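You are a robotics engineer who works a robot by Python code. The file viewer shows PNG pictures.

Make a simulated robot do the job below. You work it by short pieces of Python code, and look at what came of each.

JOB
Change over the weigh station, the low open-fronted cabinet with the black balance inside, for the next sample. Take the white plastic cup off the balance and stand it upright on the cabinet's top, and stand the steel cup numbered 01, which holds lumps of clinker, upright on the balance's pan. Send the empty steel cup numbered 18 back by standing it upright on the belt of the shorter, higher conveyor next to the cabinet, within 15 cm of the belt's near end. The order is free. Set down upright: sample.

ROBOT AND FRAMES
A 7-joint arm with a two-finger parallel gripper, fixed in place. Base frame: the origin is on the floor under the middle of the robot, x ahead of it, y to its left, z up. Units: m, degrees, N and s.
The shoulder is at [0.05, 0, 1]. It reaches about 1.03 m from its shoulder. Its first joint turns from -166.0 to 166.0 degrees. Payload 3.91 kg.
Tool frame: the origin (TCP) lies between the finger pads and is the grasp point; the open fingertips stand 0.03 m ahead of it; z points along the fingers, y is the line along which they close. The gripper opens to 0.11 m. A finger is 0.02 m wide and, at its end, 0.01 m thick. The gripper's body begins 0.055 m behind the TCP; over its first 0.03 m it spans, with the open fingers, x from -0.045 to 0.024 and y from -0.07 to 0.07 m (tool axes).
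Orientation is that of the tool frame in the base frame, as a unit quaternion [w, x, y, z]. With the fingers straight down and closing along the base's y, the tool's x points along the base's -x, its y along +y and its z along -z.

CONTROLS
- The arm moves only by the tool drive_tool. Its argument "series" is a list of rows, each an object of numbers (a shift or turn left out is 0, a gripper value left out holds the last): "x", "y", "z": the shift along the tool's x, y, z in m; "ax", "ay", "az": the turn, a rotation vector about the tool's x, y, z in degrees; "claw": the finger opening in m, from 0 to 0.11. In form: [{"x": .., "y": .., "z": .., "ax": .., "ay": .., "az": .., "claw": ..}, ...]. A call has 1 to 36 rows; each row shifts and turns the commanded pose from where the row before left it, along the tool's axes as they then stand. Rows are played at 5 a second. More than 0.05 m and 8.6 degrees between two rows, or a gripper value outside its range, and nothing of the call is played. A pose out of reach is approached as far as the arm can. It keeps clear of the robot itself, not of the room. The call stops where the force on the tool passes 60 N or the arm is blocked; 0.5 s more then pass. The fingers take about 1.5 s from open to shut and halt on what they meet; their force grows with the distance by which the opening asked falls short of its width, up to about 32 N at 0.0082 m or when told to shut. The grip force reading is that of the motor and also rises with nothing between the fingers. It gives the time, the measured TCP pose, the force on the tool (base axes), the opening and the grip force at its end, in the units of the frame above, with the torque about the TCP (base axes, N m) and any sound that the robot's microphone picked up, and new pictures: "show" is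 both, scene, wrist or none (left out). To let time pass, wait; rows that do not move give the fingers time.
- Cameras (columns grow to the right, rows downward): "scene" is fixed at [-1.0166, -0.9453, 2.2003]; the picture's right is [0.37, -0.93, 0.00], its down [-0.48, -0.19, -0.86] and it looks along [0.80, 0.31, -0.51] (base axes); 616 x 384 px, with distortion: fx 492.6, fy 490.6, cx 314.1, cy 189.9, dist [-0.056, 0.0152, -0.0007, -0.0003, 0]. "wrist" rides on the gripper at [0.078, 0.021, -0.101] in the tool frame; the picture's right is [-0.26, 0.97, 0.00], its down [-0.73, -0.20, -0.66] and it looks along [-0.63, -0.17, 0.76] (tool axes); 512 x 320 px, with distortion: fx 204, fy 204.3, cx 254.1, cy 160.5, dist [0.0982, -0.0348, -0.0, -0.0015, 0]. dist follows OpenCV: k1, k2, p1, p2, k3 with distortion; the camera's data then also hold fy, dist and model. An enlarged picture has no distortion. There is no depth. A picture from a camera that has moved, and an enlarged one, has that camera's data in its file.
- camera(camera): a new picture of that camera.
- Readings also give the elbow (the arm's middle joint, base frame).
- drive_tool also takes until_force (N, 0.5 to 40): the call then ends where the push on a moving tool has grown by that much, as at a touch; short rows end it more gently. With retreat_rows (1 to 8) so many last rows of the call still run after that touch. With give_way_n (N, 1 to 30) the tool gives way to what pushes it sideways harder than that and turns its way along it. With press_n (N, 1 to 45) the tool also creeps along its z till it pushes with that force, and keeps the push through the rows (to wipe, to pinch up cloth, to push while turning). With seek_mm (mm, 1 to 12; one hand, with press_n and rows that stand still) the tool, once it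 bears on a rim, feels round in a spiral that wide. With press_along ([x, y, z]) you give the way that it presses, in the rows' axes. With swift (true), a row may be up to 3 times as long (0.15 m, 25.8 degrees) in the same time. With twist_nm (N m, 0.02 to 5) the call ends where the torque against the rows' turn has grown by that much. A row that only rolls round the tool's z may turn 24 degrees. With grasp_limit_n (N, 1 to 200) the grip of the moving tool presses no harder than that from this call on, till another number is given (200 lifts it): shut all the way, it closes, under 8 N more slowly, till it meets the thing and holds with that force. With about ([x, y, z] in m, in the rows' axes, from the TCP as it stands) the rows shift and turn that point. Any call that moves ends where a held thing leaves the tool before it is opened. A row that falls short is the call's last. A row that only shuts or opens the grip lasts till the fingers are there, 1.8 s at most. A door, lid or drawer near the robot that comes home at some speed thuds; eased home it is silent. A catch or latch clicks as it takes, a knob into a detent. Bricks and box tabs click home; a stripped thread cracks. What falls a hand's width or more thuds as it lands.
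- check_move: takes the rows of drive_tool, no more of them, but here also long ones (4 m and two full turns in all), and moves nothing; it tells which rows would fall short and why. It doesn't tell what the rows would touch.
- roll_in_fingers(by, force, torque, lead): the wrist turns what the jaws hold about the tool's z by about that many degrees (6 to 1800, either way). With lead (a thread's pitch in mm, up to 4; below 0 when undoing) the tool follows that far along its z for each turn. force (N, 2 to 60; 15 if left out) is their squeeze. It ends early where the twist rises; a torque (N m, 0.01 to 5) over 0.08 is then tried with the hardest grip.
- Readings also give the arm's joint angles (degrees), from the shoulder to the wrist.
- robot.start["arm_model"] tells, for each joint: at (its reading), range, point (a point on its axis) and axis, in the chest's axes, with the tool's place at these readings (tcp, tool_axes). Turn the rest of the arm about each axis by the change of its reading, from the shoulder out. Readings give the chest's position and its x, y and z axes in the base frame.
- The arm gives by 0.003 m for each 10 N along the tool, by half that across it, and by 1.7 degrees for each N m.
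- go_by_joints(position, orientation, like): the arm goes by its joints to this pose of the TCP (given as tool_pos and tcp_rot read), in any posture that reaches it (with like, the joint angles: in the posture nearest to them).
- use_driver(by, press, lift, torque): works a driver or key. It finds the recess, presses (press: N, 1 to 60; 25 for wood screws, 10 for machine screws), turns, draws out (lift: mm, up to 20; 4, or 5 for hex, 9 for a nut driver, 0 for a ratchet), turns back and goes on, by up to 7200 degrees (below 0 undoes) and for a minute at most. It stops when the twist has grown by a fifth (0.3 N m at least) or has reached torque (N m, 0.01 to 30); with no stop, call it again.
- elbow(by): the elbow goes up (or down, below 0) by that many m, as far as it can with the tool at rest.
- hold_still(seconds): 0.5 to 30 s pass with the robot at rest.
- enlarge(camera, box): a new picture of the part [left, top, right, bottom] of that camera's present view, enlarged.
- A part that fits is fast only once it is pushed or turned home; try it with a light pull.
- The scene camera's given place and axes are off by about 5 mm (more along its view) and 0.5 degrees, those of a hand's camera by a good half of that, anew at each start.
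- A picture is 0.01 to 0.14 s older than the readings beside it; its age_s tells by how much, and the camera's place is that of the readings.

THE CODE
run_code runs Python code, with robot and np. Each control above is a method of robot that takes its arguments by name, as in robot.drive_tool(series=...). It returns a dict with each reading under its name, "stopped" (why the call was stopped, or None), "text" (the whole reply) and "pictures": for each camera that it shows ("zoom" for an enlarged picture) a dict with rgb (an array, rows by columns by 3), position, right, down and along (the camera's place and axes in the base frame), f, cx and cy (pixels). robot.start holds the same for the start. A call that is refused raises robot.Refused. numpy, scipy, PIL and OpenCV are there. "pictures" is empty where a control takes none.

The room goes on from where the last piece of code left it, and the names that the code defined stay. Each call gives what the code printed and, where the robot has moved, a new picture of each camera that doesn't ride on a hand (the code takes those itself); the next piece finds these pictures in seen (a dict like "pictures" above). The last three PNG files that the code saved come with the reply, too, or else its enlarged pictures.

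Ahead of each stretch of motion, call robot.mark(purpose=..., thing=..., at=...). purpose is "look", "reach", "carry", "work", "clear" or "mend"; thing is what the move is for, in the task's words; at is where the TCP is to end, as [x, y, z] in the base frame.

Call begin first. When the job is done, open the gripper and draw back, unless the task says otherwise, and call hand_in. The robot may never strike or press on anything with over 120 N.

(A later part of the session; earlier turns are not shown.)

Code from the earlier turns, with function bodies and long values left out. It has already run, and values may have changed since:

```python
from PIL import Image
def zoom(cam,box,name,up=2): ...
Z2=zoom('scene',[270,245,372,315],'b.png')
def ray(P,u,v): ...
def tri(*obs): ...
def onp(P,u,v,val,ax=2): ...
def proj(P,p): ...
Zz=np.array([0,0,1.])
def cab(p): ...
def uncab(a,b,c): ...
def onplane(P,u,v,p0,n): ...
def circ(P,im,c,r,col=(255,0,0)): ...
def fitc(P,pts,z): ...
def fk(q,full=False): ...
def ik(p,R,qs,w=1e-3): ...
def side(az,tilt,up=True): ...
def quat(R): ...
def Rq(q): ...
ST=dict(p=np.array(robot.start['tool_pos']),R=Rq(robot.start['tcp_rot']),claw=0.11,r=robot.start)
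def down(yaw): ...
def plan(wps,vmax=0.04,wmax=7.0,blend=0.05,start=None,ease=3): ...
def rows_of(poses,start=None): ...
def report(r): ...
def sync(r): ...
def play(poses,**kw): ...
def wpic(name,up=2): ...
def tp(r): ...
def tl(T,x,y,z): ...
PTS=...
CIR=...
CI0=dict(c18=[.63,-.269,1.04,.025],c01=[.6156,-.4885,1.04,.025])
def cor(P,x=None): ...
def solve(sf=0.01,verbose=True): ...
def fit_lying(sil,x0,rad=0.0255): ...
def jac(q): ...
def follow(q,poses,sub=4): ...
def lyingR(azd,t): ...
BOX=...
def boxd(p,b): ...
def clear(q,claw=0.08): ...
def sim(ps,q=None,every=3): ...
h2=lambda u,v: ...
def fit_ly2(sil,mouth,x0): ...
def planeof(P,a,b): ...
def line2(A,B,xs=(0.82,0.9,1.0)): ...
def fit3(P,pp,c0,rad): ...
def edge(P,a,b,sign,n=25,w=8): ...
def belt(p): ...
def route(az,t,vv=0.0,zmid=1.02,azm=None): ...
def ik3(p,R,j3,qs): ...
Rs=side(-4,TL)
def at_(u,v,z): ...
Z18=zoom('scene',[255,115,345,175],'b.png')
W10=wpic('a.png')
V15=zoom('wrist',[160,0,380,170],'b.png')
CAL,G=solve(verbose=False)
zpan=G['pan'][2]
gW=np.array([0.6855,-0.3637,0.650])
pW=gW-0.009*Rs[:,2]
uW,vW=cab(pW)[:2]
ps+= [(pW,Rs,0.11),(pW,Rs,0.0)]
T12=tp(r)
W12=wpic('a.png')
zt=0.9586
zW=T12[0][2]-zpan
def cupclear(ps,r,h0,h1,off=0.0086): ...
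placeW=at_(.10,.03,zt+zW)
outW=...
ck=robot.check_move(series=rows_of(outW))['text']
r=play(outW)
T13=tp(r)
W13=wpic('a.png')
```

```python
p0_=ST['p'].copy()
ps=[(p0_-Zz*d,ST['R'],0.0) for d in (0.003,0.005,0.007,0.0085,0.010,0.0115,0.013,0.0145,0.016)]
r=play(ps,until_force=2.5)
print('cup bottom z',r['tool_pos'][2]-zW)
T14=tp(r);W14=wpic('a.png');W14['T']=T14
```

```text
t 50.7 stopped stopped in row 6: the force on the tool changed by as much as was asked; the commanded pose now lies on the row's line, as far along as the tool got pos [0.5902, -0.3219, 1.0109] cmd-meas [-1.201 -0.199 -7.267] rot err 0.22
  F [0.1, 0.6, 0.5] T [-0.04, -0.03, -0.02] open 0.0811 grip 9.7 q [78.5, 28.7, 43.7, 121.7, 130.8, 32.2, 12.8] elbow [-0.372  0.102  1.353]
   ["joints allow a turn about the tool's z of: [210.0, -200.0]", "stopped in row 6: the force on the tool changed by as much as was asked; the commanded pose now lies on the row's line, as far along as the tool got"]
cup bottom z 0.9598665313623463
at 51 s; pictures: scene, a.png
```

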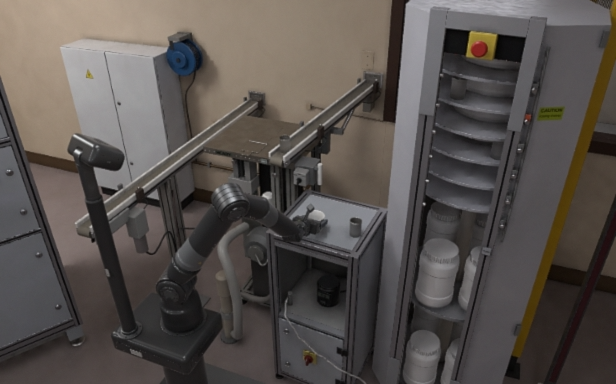

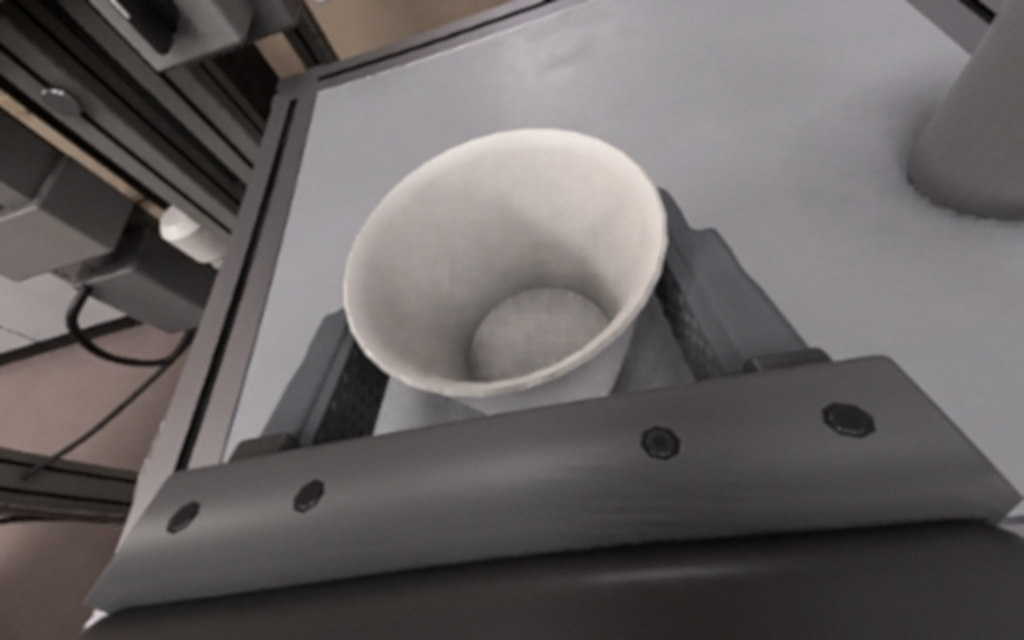

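```python
P0=ST['p'].copy();u0,v0,z0=cab(P0)
g1=np.array([*G['c01'][:2],0.960+.047]);p1=g1-0.008*Rs[:,2];u1,v1=cab(p1)[:2];print(p1,u1,v1)
path=plan([(at_(-0.01,v0,z0+.02),Rs,None),(at_(0.0,v1,p1[2]+.03),None,.085),(at_(u1-.07,v1,p1[2]+.018),None,None)],start=(P0,ST['R'],.11),blend=.035,vmax=0.03)
k=next(i for i,p in enumerate(path) if cab(p[0])[0]<0.012)
for p in path:print(cab(p[0]),round(p[2],3))
sim(path,None,4)
ck=robot.check_move(series=rows_of(path))['text'];print(ck);assert 'every row' in ck
robot.mark(purpose='clear',thing='white plastic cup',at=[float(x) for x in path[k][0]])
r=play([(P0,ST['R'],0.11)]+path[:k+1])
robot.mark(purpose='reach',thing='steel cup 01',at=[float(x) for x in p1])
r=play(path[k+1:])
T15=tp(r);W15=wpic('a.png');W15['T']=T15
V16=zoom('wrist',[160,10,360,170],'b.png');V16['T']=T15
Z22=zoom('scene',[275,180,403,260],'c.png')
```

```text
[ 0.617 -0.497  1.009] 0.14 -0.1428
[0.095 0.03  1.012] 0.11
[0.08  0.03  1.015] 0.11
[0.055 0.03  1.019] 0.11
[0.026 0.03  1.024] 0.11
[0.003 0.025 1.029] 0.11
[-0.007  0.007  1.032] 0.107
[-0.007 -0.021  1.033] 0.103
[-0.005 -0.05   1.035] 0.098
[-0.004 -0.079  1.036] 0.094
[-0.002 -0.108  1.038] 0.09
[ 0.006 -0.131  1.038] 0.086
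[ 0.025 -0.142  1.035] 0.085
[ 0.049 -0.143  1.031] 0.085
[ 0.064 -0.143  1.028] 0.085
[ 0.07  -0.143  1.028] 0.085
0 [ 0.584 -0.321  1.012] [ 79.  28.  44. 122. 130.  33.  13.] dq 1.0 err 0.0 [(0.02, 'hand', 'top'), (0.035, 'finger', 'top')]
4 [ 0.492 -0.32   1.029] [ 93.  19.  47. 132. 118.  40.  24.] dq 4.0 err 0.0 [(0.052, 'finger', 'top'), (0.078, 'hand', 'top')]
8 [ 0.478 -0.424  1.036] [ 97.  26.  43. 119.  99.  39.  37.] dq 5.0 err 0.0 [(0.06, 'finger', 'top'), (0.088, 'hand', 'top')]
12 [ 0.526 -0.491  1.031] [ 91.  36.  41. 105.  90.  35.  45.] dq 3.0 err 0.0 [(0.047, 'hand', 'R'), (0.055, 'finger', 'top')]
14 [ 0.547 -0.492  1.027] [ 88.  38.  41. 103.  90.  33.  45.] dq 1.0 err 0.0 [(0.036, 'hand', 'R'), (0.051, 'finger', 'R')]
every row is in reach
t 53.0 stopped None pos [0.4905, -0.3206, 1.0275] cmd-meas [1.36  0.174 1.389] rot err 0.19
  F [0.2, -0.4, 0.3] T [-0.03, -0.04, -0.02] open 0.1101 grip 0.0 q [92.4, 18.3, 45.6, 132.3, 117.3, 40.8, 24.2] elbow [-0.426  0.157  1.39 ]
   ["joints allow a turn about the tool's z of: [210.0, -200.0]"]
t 56.2 stopped None pos [0.5466, -0.4925, 1.0273] cmd-meas [0.418 0.115 0.172] rot err 0.37
  F [-0.1, 0.3, 0.2] T [0.02, 0.01, -0.01] open 0.0867 grip 0.1 q [87.7, 37.5, 40.0, 102.8, 90.8, 33.6, 44.1] elbow [-0.404  0.038  1.314]
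   ["joints allow a turn about the tool's z of: [120.0, -350.0]"]
b.png 848.4 488.3 600.9 (640, 1024, 3)
c.png 4705.0 377.3 95.5 (770, 1232, 3)
at 56 s; pictures: scene, a.png, b.png, c.png
```

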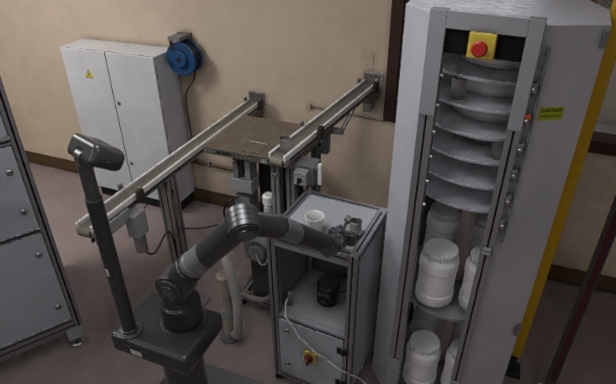

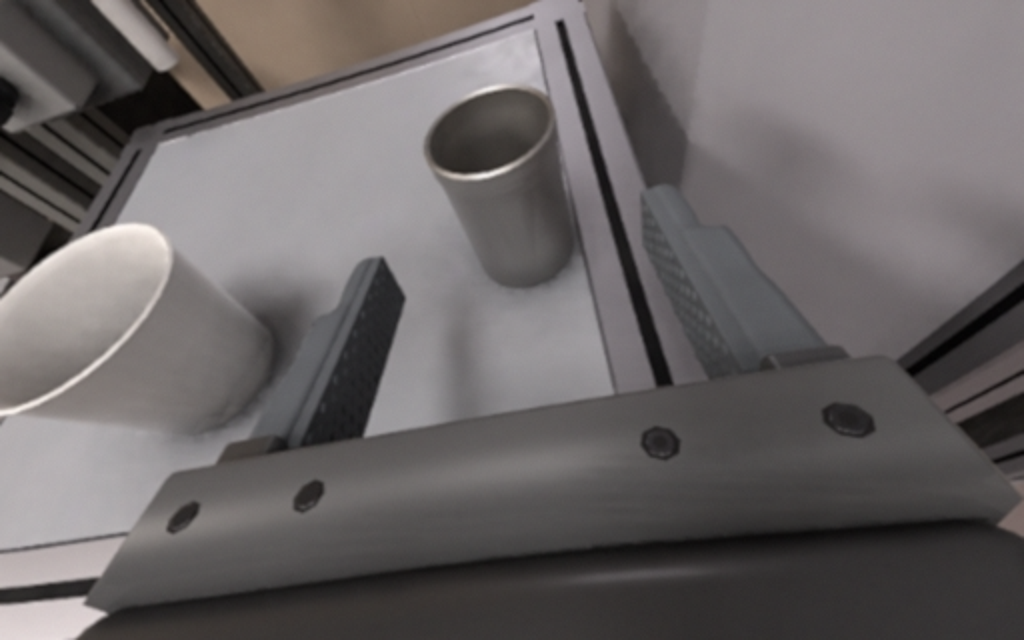

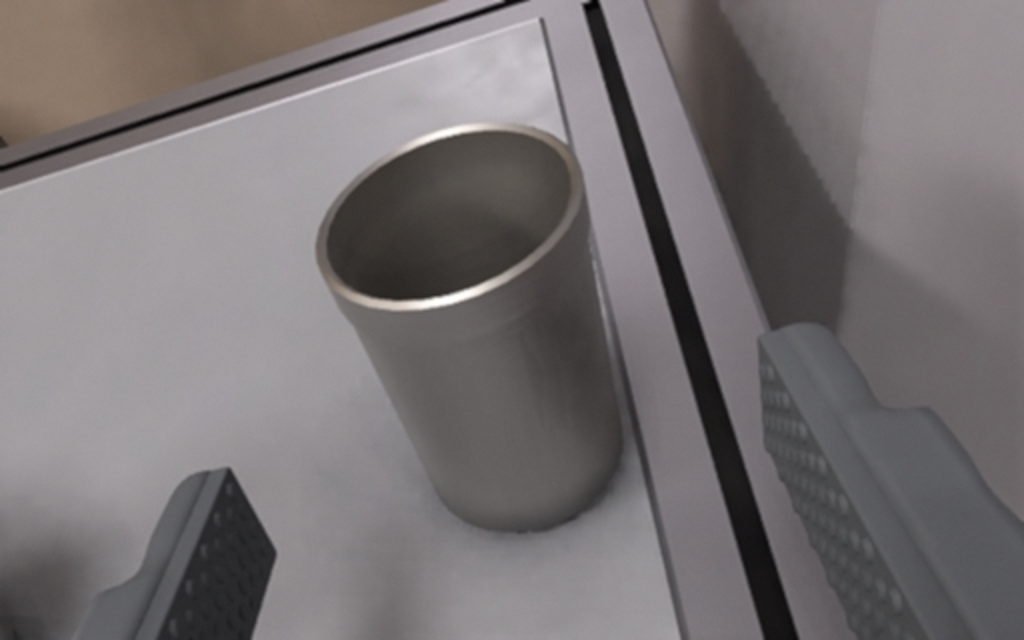

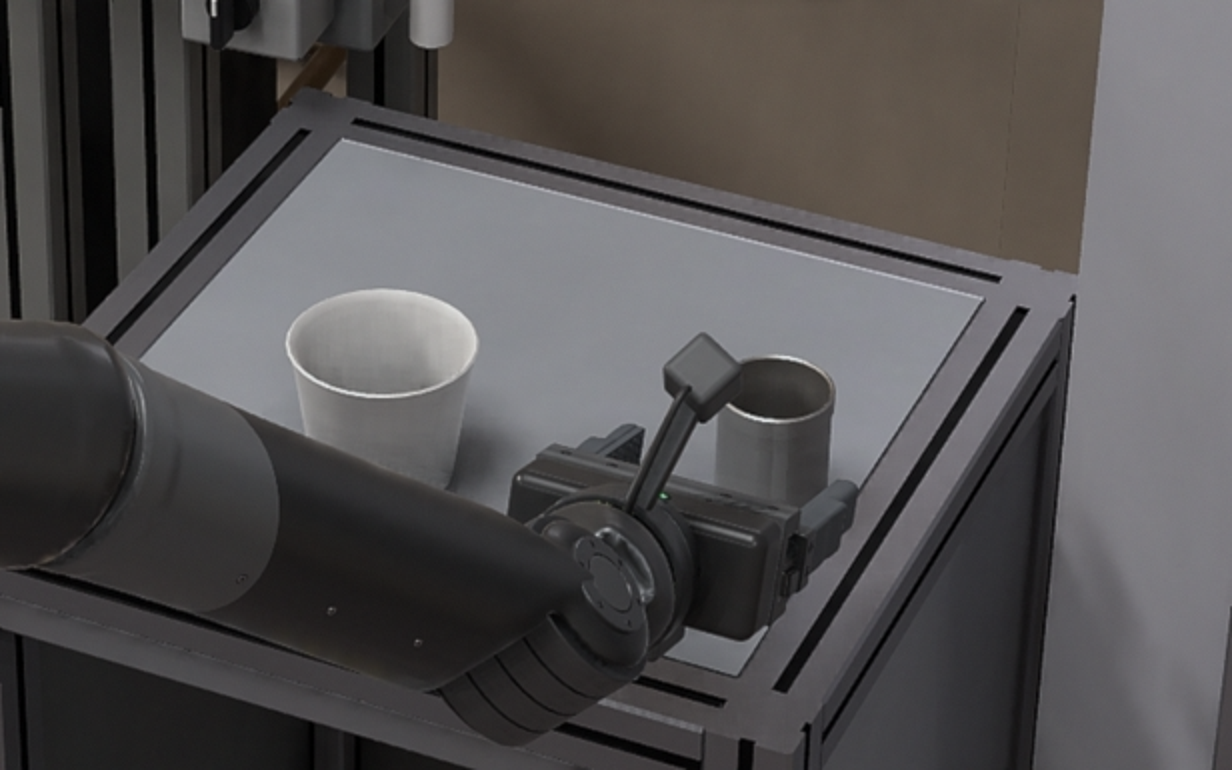

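```python
c,r_=fitc(cor(V16),[(316,250),(350,181),(420,138),(490,122),(560,139),(585,185),(555,248),(480,295),(410,311),(345,297)],1.0325);print(c.round(4).tolist(),r_)
g1=np.array([c[0]*.6+G['c01'][0]*.4,c[1]*.6+G['c01'][1]*.4,0.960+.047]);p1=g1-0.007*Rs[:,2]
ps=plan([(p1,Rs,0.075)],vmax=0.022,ease=2);sim(ps)
r=play(ps)
T16=tp(r);W16=wpic('a.png');W16['T']=T16
V17=zoom('wrist',[185,75,335,205],'b.png');V17['T']=T16
Image.fromarray((np.clip(V17['rgb']/255.,0,1)**0.6*255).astype(np.uint8)).save('b.png')
```

```text
[0.6232, -0.4974, 1.0325] 0.025832988276608678
0 [ 0.552 -0.493  1.026] [ 87.  38.  40. 102.  90.  33.  45.] dq 1.0 err 0.0 [(0.035, 'hand', 'top'), (0.05, 'finger', 'top')]
3 [ 0.599 -0.496  1.014] [82. 42. 40. 97. 91. 29. 44.] dq 2.0 err 0.0 [(0.022, 'hand', 'top'), (0.032, 'finger', 'tall2')]
5 [ 0.617 -0.497  1.009] [80. 44. 40. 94. 91. 28. 45.] dq 1.0 err 0.0 [(0.018, 'hand', 'top'), (0.033, 'finger', 'top')]
t 57.7 stopped None pos [0.6165, -0.4959, 1.0105] cmd-meas [ 0.563 -1.218 -1.337] rot err 0.27
  F [0.1, -0.8, 0.0] T [0.0, -0.03, -0.02] open 0.0756 grip 0.1 q [79.4, 43.6, 38.9, 94.4, 90.7, 28.3, 45.1] elbow [-0.356  0.017  1.284]
   ["joints allow a turn about the tool's z of: [120.0, -210.0]"]
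b.png 1017.8 483.3 419.9 (640, 1024, 3)
at 58 s; pictures: scene, a.png, b.png
```

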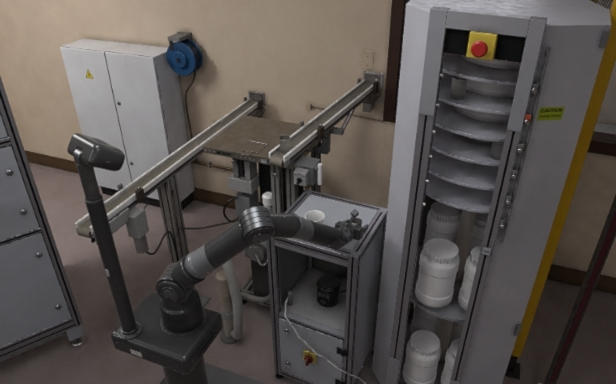

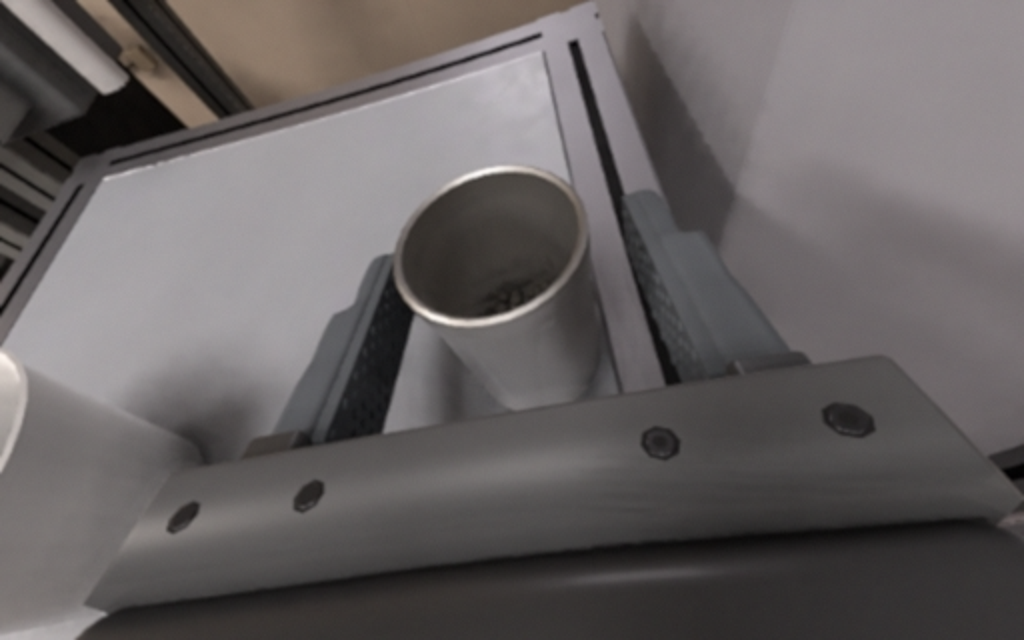

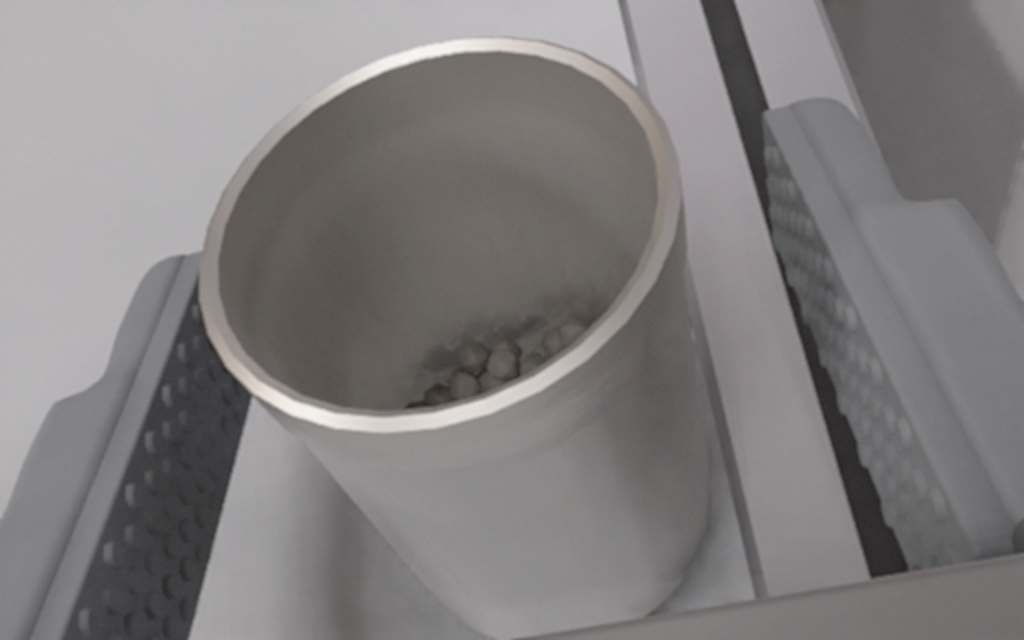

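```python
r=play([(ST['p'],ST['R'],0.0)],grasp_limit_n=200)
T17=tp(r);W17=wpic('a.png');W17['T']=T17
z1=T17[0][2]-0.960
gP=np.array([*G['pan'][:2],0]);pP=gP-0.007*Rs[:,2];pP[2]=zpan+z1;uP,vP=cab(pP)[:2];print(pP,z1)
u1,v1=cab(ST['p'])[:2]
in1=plan([(ST['p']+[0,0,.04],None,None),(at_(-0.085,v1+.02,p1[2]+.045),None,None),(at_(-0.085,vP,pP[2]+.055),None,None),(at_(uP-.005,vP,pP[2]+.035),None,None),(pP+[0,0,.011],None,None)],blend=.07,ease=5)
qF=sim(in1,None,3);print(len(in1),cupclear(in1,.0265,z1,.025),clear(qF))
print(robot.check_move(series=rows_of(in1))['text'])
```

```text
t 59.2 stopped None pos [0.6162, -0.496, 1.0106] cmd-meas [ 0.863 -1.118 -1.437] rot err 0.23
  F [0.2, -0.3, 2.1] T [0.0, 0.01, 0.01] open 0.0497 grip 31.8 q [79.4, 43.6, 38.9, 94.4, 90.7, 28.3, 45.1] elbow [-0.356  0.017  1.284]
   ['mean force: [-0.23, 0.05, -0.07]', "joints allow a turn about the tool's z of: [120.0, -210.0]"]
[ 0.678 -0.363  0.652] 0.05059999999999998
0 [ 0.617 -0.497  1.014] [79. 43. 39. 94. 91. 28. 46.] dq 1.0 err 0.0 [(0.022, 'hand', 'R'), (0.037, 'finger', 'R')]
3 [ 0.593 -0.493  1.05 ] [82. 38. 39. 97. 88. 30. 51.] dq 3.0 err 0.0 [(0.048, 'finger', 'tall2'), (0.058, 'hand', 'R')]
6 [ 0.482 -0.476  1.052] [ 94.  29.  39. 111.  90.  40.  46.] dq 4.0 err 0.0 [(0.076, 'finger', 'top'), (0.093, 'hand', 'top')]
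9 [ 0.401 -0.452  1.023] [102.  26.  38. 121.  91.  48.  39.] dq 4.0 err 0.0 [(0.07, 'finger', 'top'), (0.15, 'hand', 'top')]
12 [ 0.397 -0.416  0.921] [101.  36.  36. 128. 101.  46.  16.] dq 8.0 err 0.0 [(0.053, 'finger', 'top'), (0.13, 'hand', 'top')]
15 [ 0.4   -0.379  0.812] [ 96.  51.  31. 130. 111.  48.  -6.] dq 7.0 err 0.0 [(0.101, 'finger', 'top'), (0.138, 'hand', 'top')]
18 [ 0.422 -0.35   0.72 ] [ 90.  65.  28. 127. 118.  52. -20.] dq 4.0 err 0.0 [(0.125, 'finger', 'R'), (0.128, 'hand', 'top')]
21 [ 0.521 -0.352  0.698] [ 81.  70.  32. 117. 127.  48. -21.] dq 4.0 err 0.0 [(0.074, 'hand', 'top'), (0.103, 'finger', 'bal')]
24 [ 0.633 -0.36   0.69 ] [ 71.  74.  35. 102. 133.  42. -19.] dq 5.0 err 0.0 [(0.069, 'hand', 'top'), (0.071, 'finger', 'bal')]
27 [ 0.677 -0.363  0.668] [ 66.  79.  35.  94. 133.  39. -17.] dq 1.0 err 0.0 [(0.035, 'hand', 'bal'), (0.049, 'finger', 'bal')]
28 [ 0.678 -0.363  0.663] [ 66.  79.  35.  93. 132.  39. -17.] dq 1.0 err 0.0 [(0.03, 'hand', 'bal'), (0.044, 'finger', 'bal')]
29 (0.034, 2, 'R') [(0.03, 'hand', 'bal'), (0.044, 'finger', 'bal'), (0.057, 'fore', 'top'), (0.066, 'wrist', 'bal'), (0.109, 'fore0', 'top'), (0.191, 'elbow', 'top'), (0.205, 'upper', 'top')]
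every row is in reach
at 59 s; pictures: scene, a.png
```

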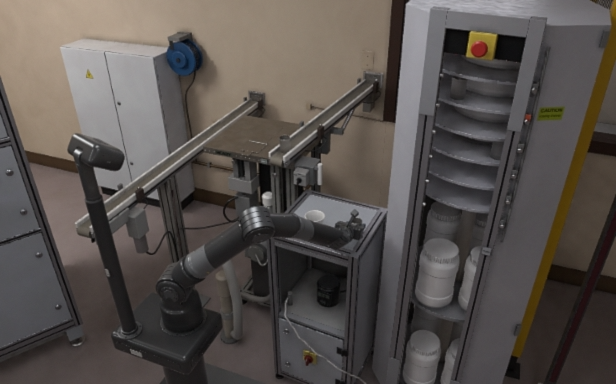

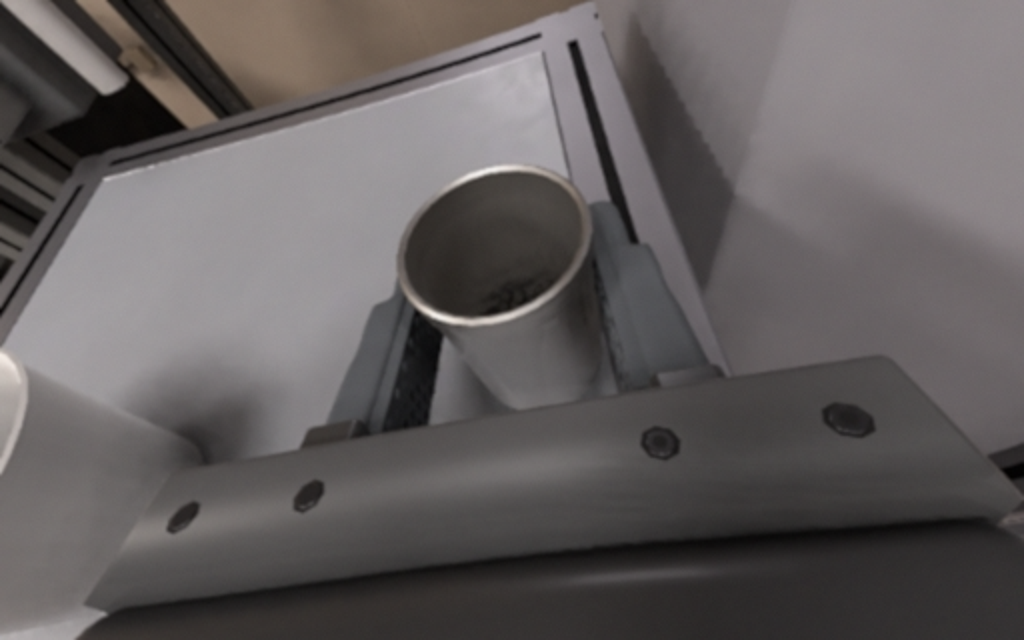

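```python
robot.mark(purpose='carry',thing='steel cup 01',at=[float(x) for x in pP])
P0=ST['p'].copy()
r=play([(P0+[0,0,d],Rs,0.0) for d in(0.002,0.005,0.009,0.012)])
assert r['stopped'] is None and abs(r['opening']-0.0497)<0.001 and r['grip_force']>28
in1=plan([(P0+[0,0,.042],None,None),(at_(-0.085,v1+.02,p1[2]+.045),None,None),(at_(-0.085,vP,pP[2]+.055),None,None),(at_(uP-.005,vP,pP[2]+.035),None,None),(pP+[0,0,.011],None,None)],blend=.07,ease=5,vmax=0.033)
print(len(in1),cupclear(in1,.0265,z1,.025))
r=play(in1)
T18=tp(r);W18=wpic('a.png');W18['T']=T18
Z23=zoom('scene',[270,235,372,315],'b.png')
```

```text
t 60.3 stopped None pos [0.6183, -0.4981, 1.0223] cmd-meas [-1.237  0.982 -1.137] rot err 0.35
  F [0.0, 0.7, -2.1] T [0.01, 0.03, 0.03] open 0.0497 grip 32.1 q [79.2, 42.4, 38.6, 94.0, 89.2, 28.4, 47.8] elbow [-0.355  0.022  1.288]
   ["joints allow a turn about the tool's z of: [120.0, -220.0]"]
33 (0.036, 29, 'bal')
t 67.4 stopped None pos [0.6783, -0.3625, 0.6638] cmd-meas [-0.452 -0.634 -0.733] rot err 0.35
  F [-0.1, -0.5, -2.1] T [-0.04, 0.04, -0.01] open 0.0497 grip 32.4 q [65.9, 79.1, 35.1, 93.5, 132.7, 39.0, -17.3] elbow [-0.242 -0.043  1.048]
   ["joints allow a turn about the tool's z of: [260.0, -220.0]"]
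b.png 4690.2 550.3 -431.3 (770, 1232, 3)
at 67 s; pictures: scene, a.png, b.png
```

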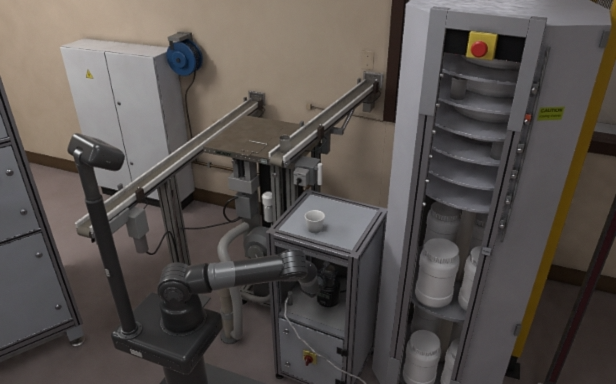

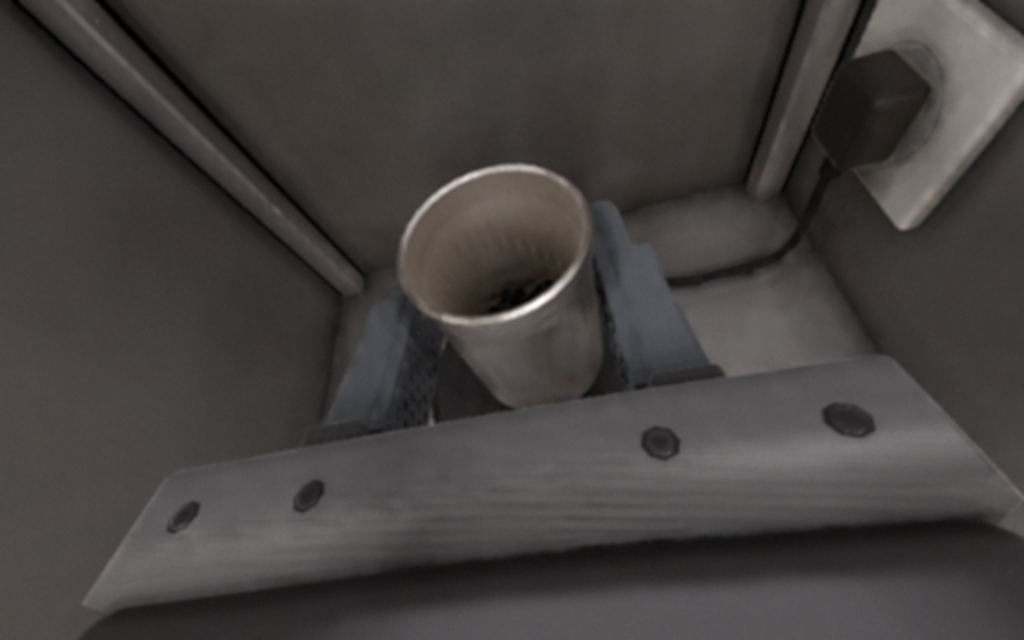

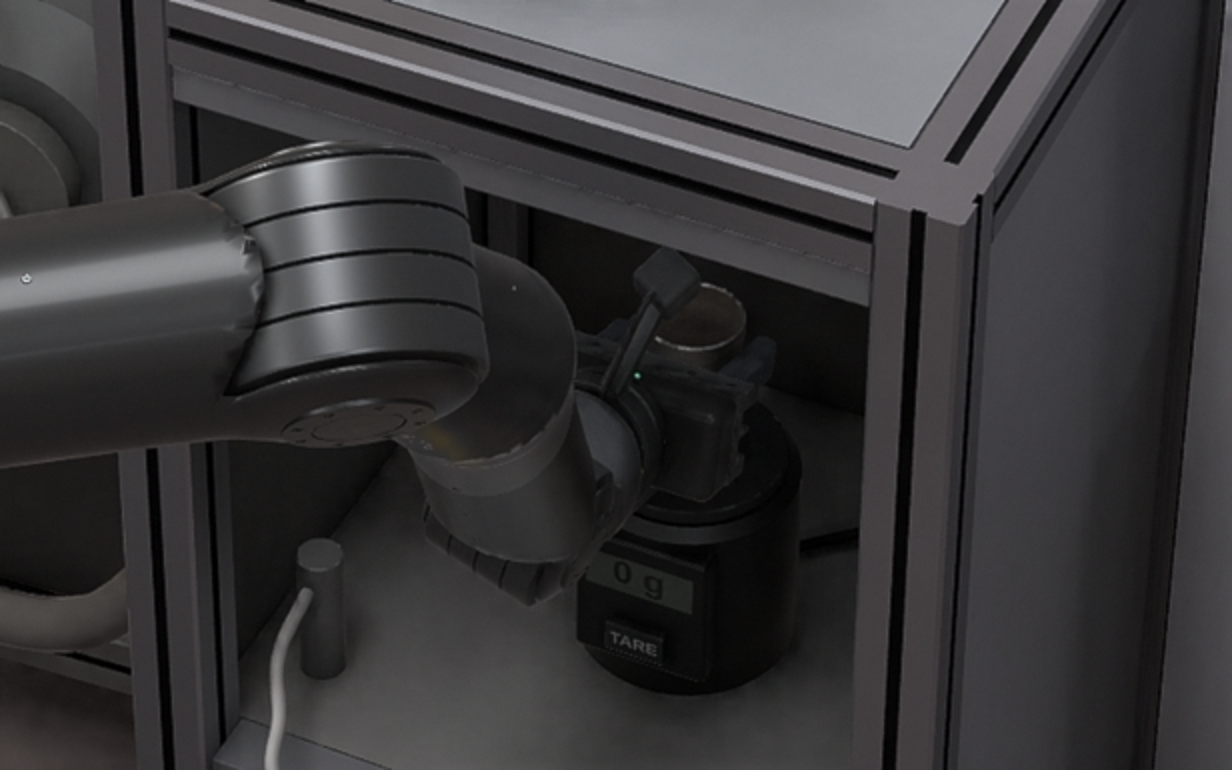

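```python
p0_=ST['p'].copy()
ps=[(p0_-Zz*d,ST['R'],0.0) for d in (0.003,0.006,0.008,0.009,0.010,0.011,0.012,0.013,0.014,0.015,0.016)]
r=play(ps,until_force=2.5)
print('cup bottom z',r['tool_pos'][2]-z1,'pan',zpan)
Z24=zoom('scene',[290,255,370,315],'b.png')
```

```text
t 69.4 stopped stopped in row 8: the force on the tool changed by as much as was asked; the commanded pose now lies on the row's line, as far along as the tool got pos [0.6784, -0.3651, 0.6529] cmd-meas [-0.552  1.966 -5.833] rot err 0.35
  F [0.3, 0.5, -2.2] T [0.0, 0.06, 0.01] open 0.0497 grip 31.8 q [65.6, 80.4, 34.6, 92.2, 131.8, 39.2, -16.9] elbow [-0.24  -0.043  1.038]
   ["joints allow a turn about the tool's z of: [260.0, -220.0]", "stopped in row 8: the force on the tool changed by as much as was asked; the commanded pose now lies on the row's line, as far along as the tool got"]
cup bottom z 0.6023000000000001 pan 0.6014665313623464
b.png 6240.6 414.1 -828.5 (770, 1232, 3)
at 69 s; pictures: scene, b.png
```

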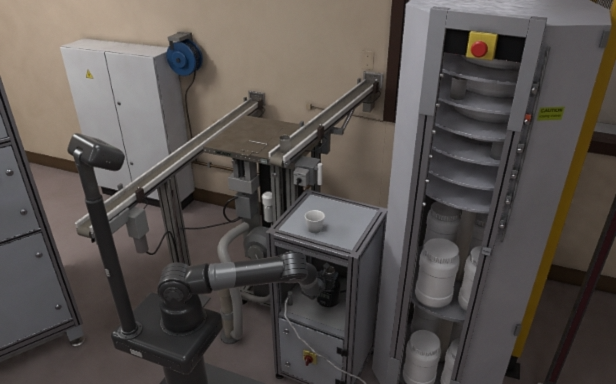

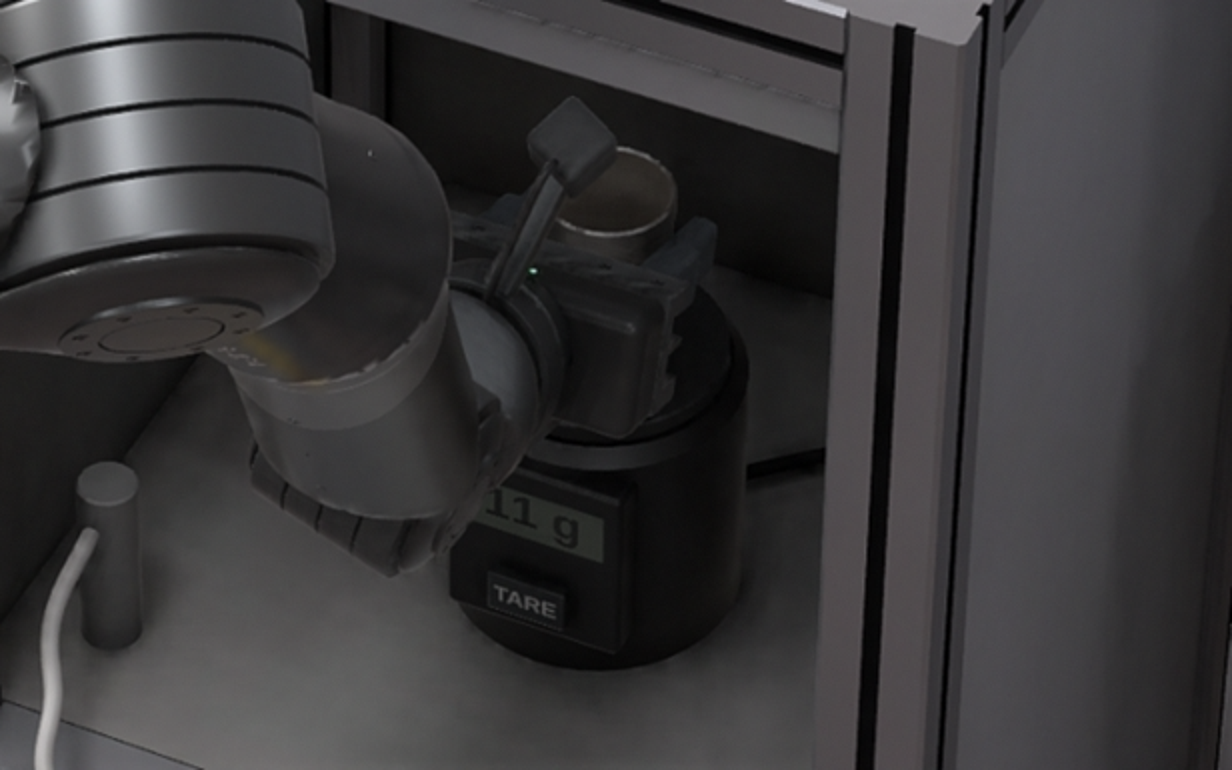

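```python
P0=ST['p'].copy();u0,v0,z0=cab(P0);pe=at_(-0.09,v0,z0+.05)
robot.mark(purpose='clear',thing='steel cup 01',at=[float(x) for x in pe])
ps=[(P0,ST['R'],0.09)]+plan([(pe,Rs,None)],start=(P0,ST['R'],.09),ease=4)
sim(ps,None,4)
r=play(ps)
W19=wpic('a.png')
Z25=zoom('scene',[275,190,395,320],'b.png')
Z26=zoom('scene',[255,115,345,175],'c.png')
c,r_=fitc(cor(Z18),[(346,294),(417,256),(487,293),(380,262),(455,263)],1.214);print('cup18',c,belt(c),r_)
```

```text
0 [ 0.678 -0.365  0.653] [ 66.  80.  35.  92. 132.  39. -17.] dq 0.0 err 0.0 [(0.021, 'hand', 'bal'), (0.034, 'finger', 'bal')]
4 [ 0.596 -0.359  0.667] [ 73.  76.  33. 105. 130.  45. -19.] dq 5.0 err 0.0 [(0.048, 'finger', 'bal'), (0.09, 'hand', 'R')]
8 [ 0.444 -0.349  0.695] [ 87.  69.  27. 123. 120.  52. -21.] dq 4.0 err 0.0 [(0.104, 'finger', 'R'), (0.122, 'hand', 'top')]
11 [ 0.397 -0.345  0.703] [ 92.  67.  25. 127. 115.  54. -21.] dq 1.0 err 0.0 [(0.119, 'finger', 'R'), (0.158, 'hand', 'top')]
t 73.0 stopped None pos [0.3965, -0.3434, 0.6994] cmd-meas [ 0.402 -2.056  3.5  ] rot err 0.42
  F [-0.6, -0.2, -0.2] T [-0.03, -0.01, 0.0] open 0.0896 grip 0.1 q [91.3, 67.0, 24.6, 127.6, 114.9, 54.9, -21.1] elbow [-0.424 -0.084  1.132]
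   ["joints allow a turn about the tool's z of: [270.0, -200.0]"]
b.png 2887.6 492.7 -0.09999999999999998 (770, 1232, 3)
c.png 6284.2 796.1 960.9 (770, 1232, 3)
cup18 [ 0.912 -0.047  1.214] [0.015 0.003 0.055] 0.026631791511477147
at 73 s; pictures: scene, a.png, b.png, c.png
```

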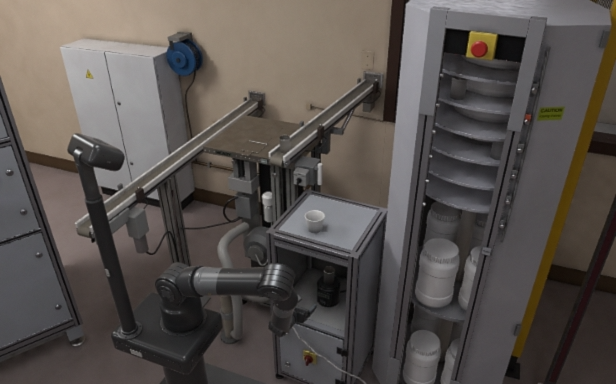

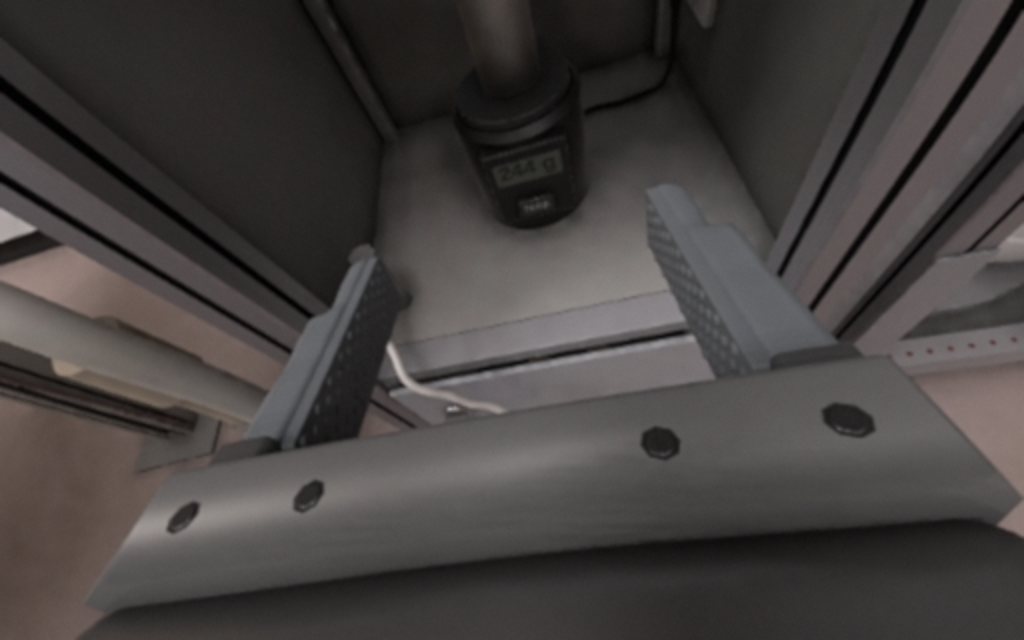

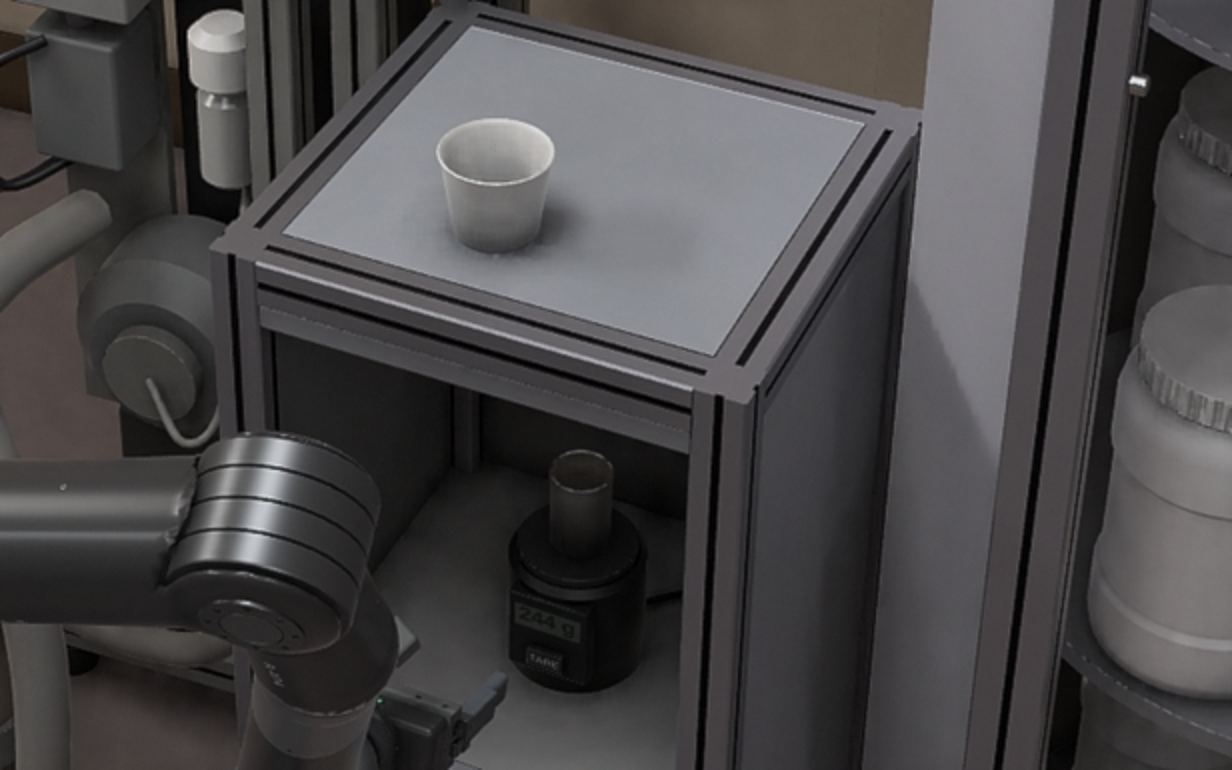

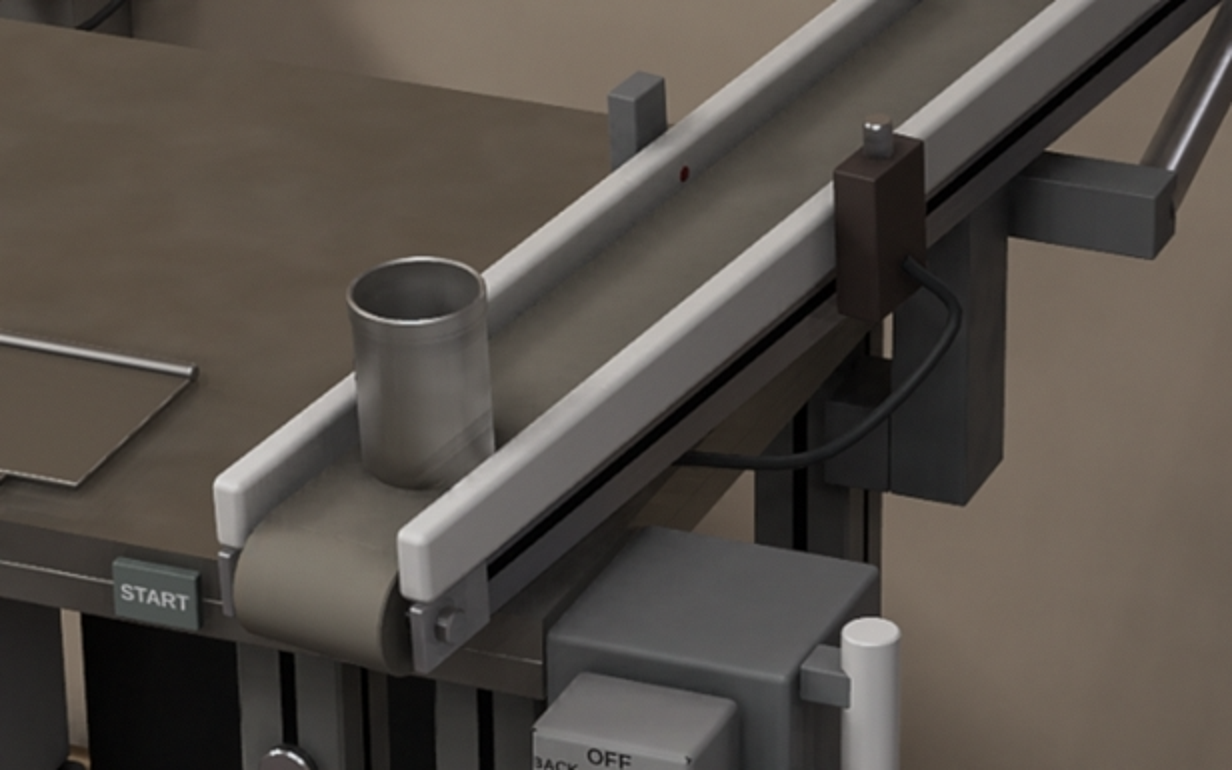

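Request:
hand_in()

```text
Handed in.
```

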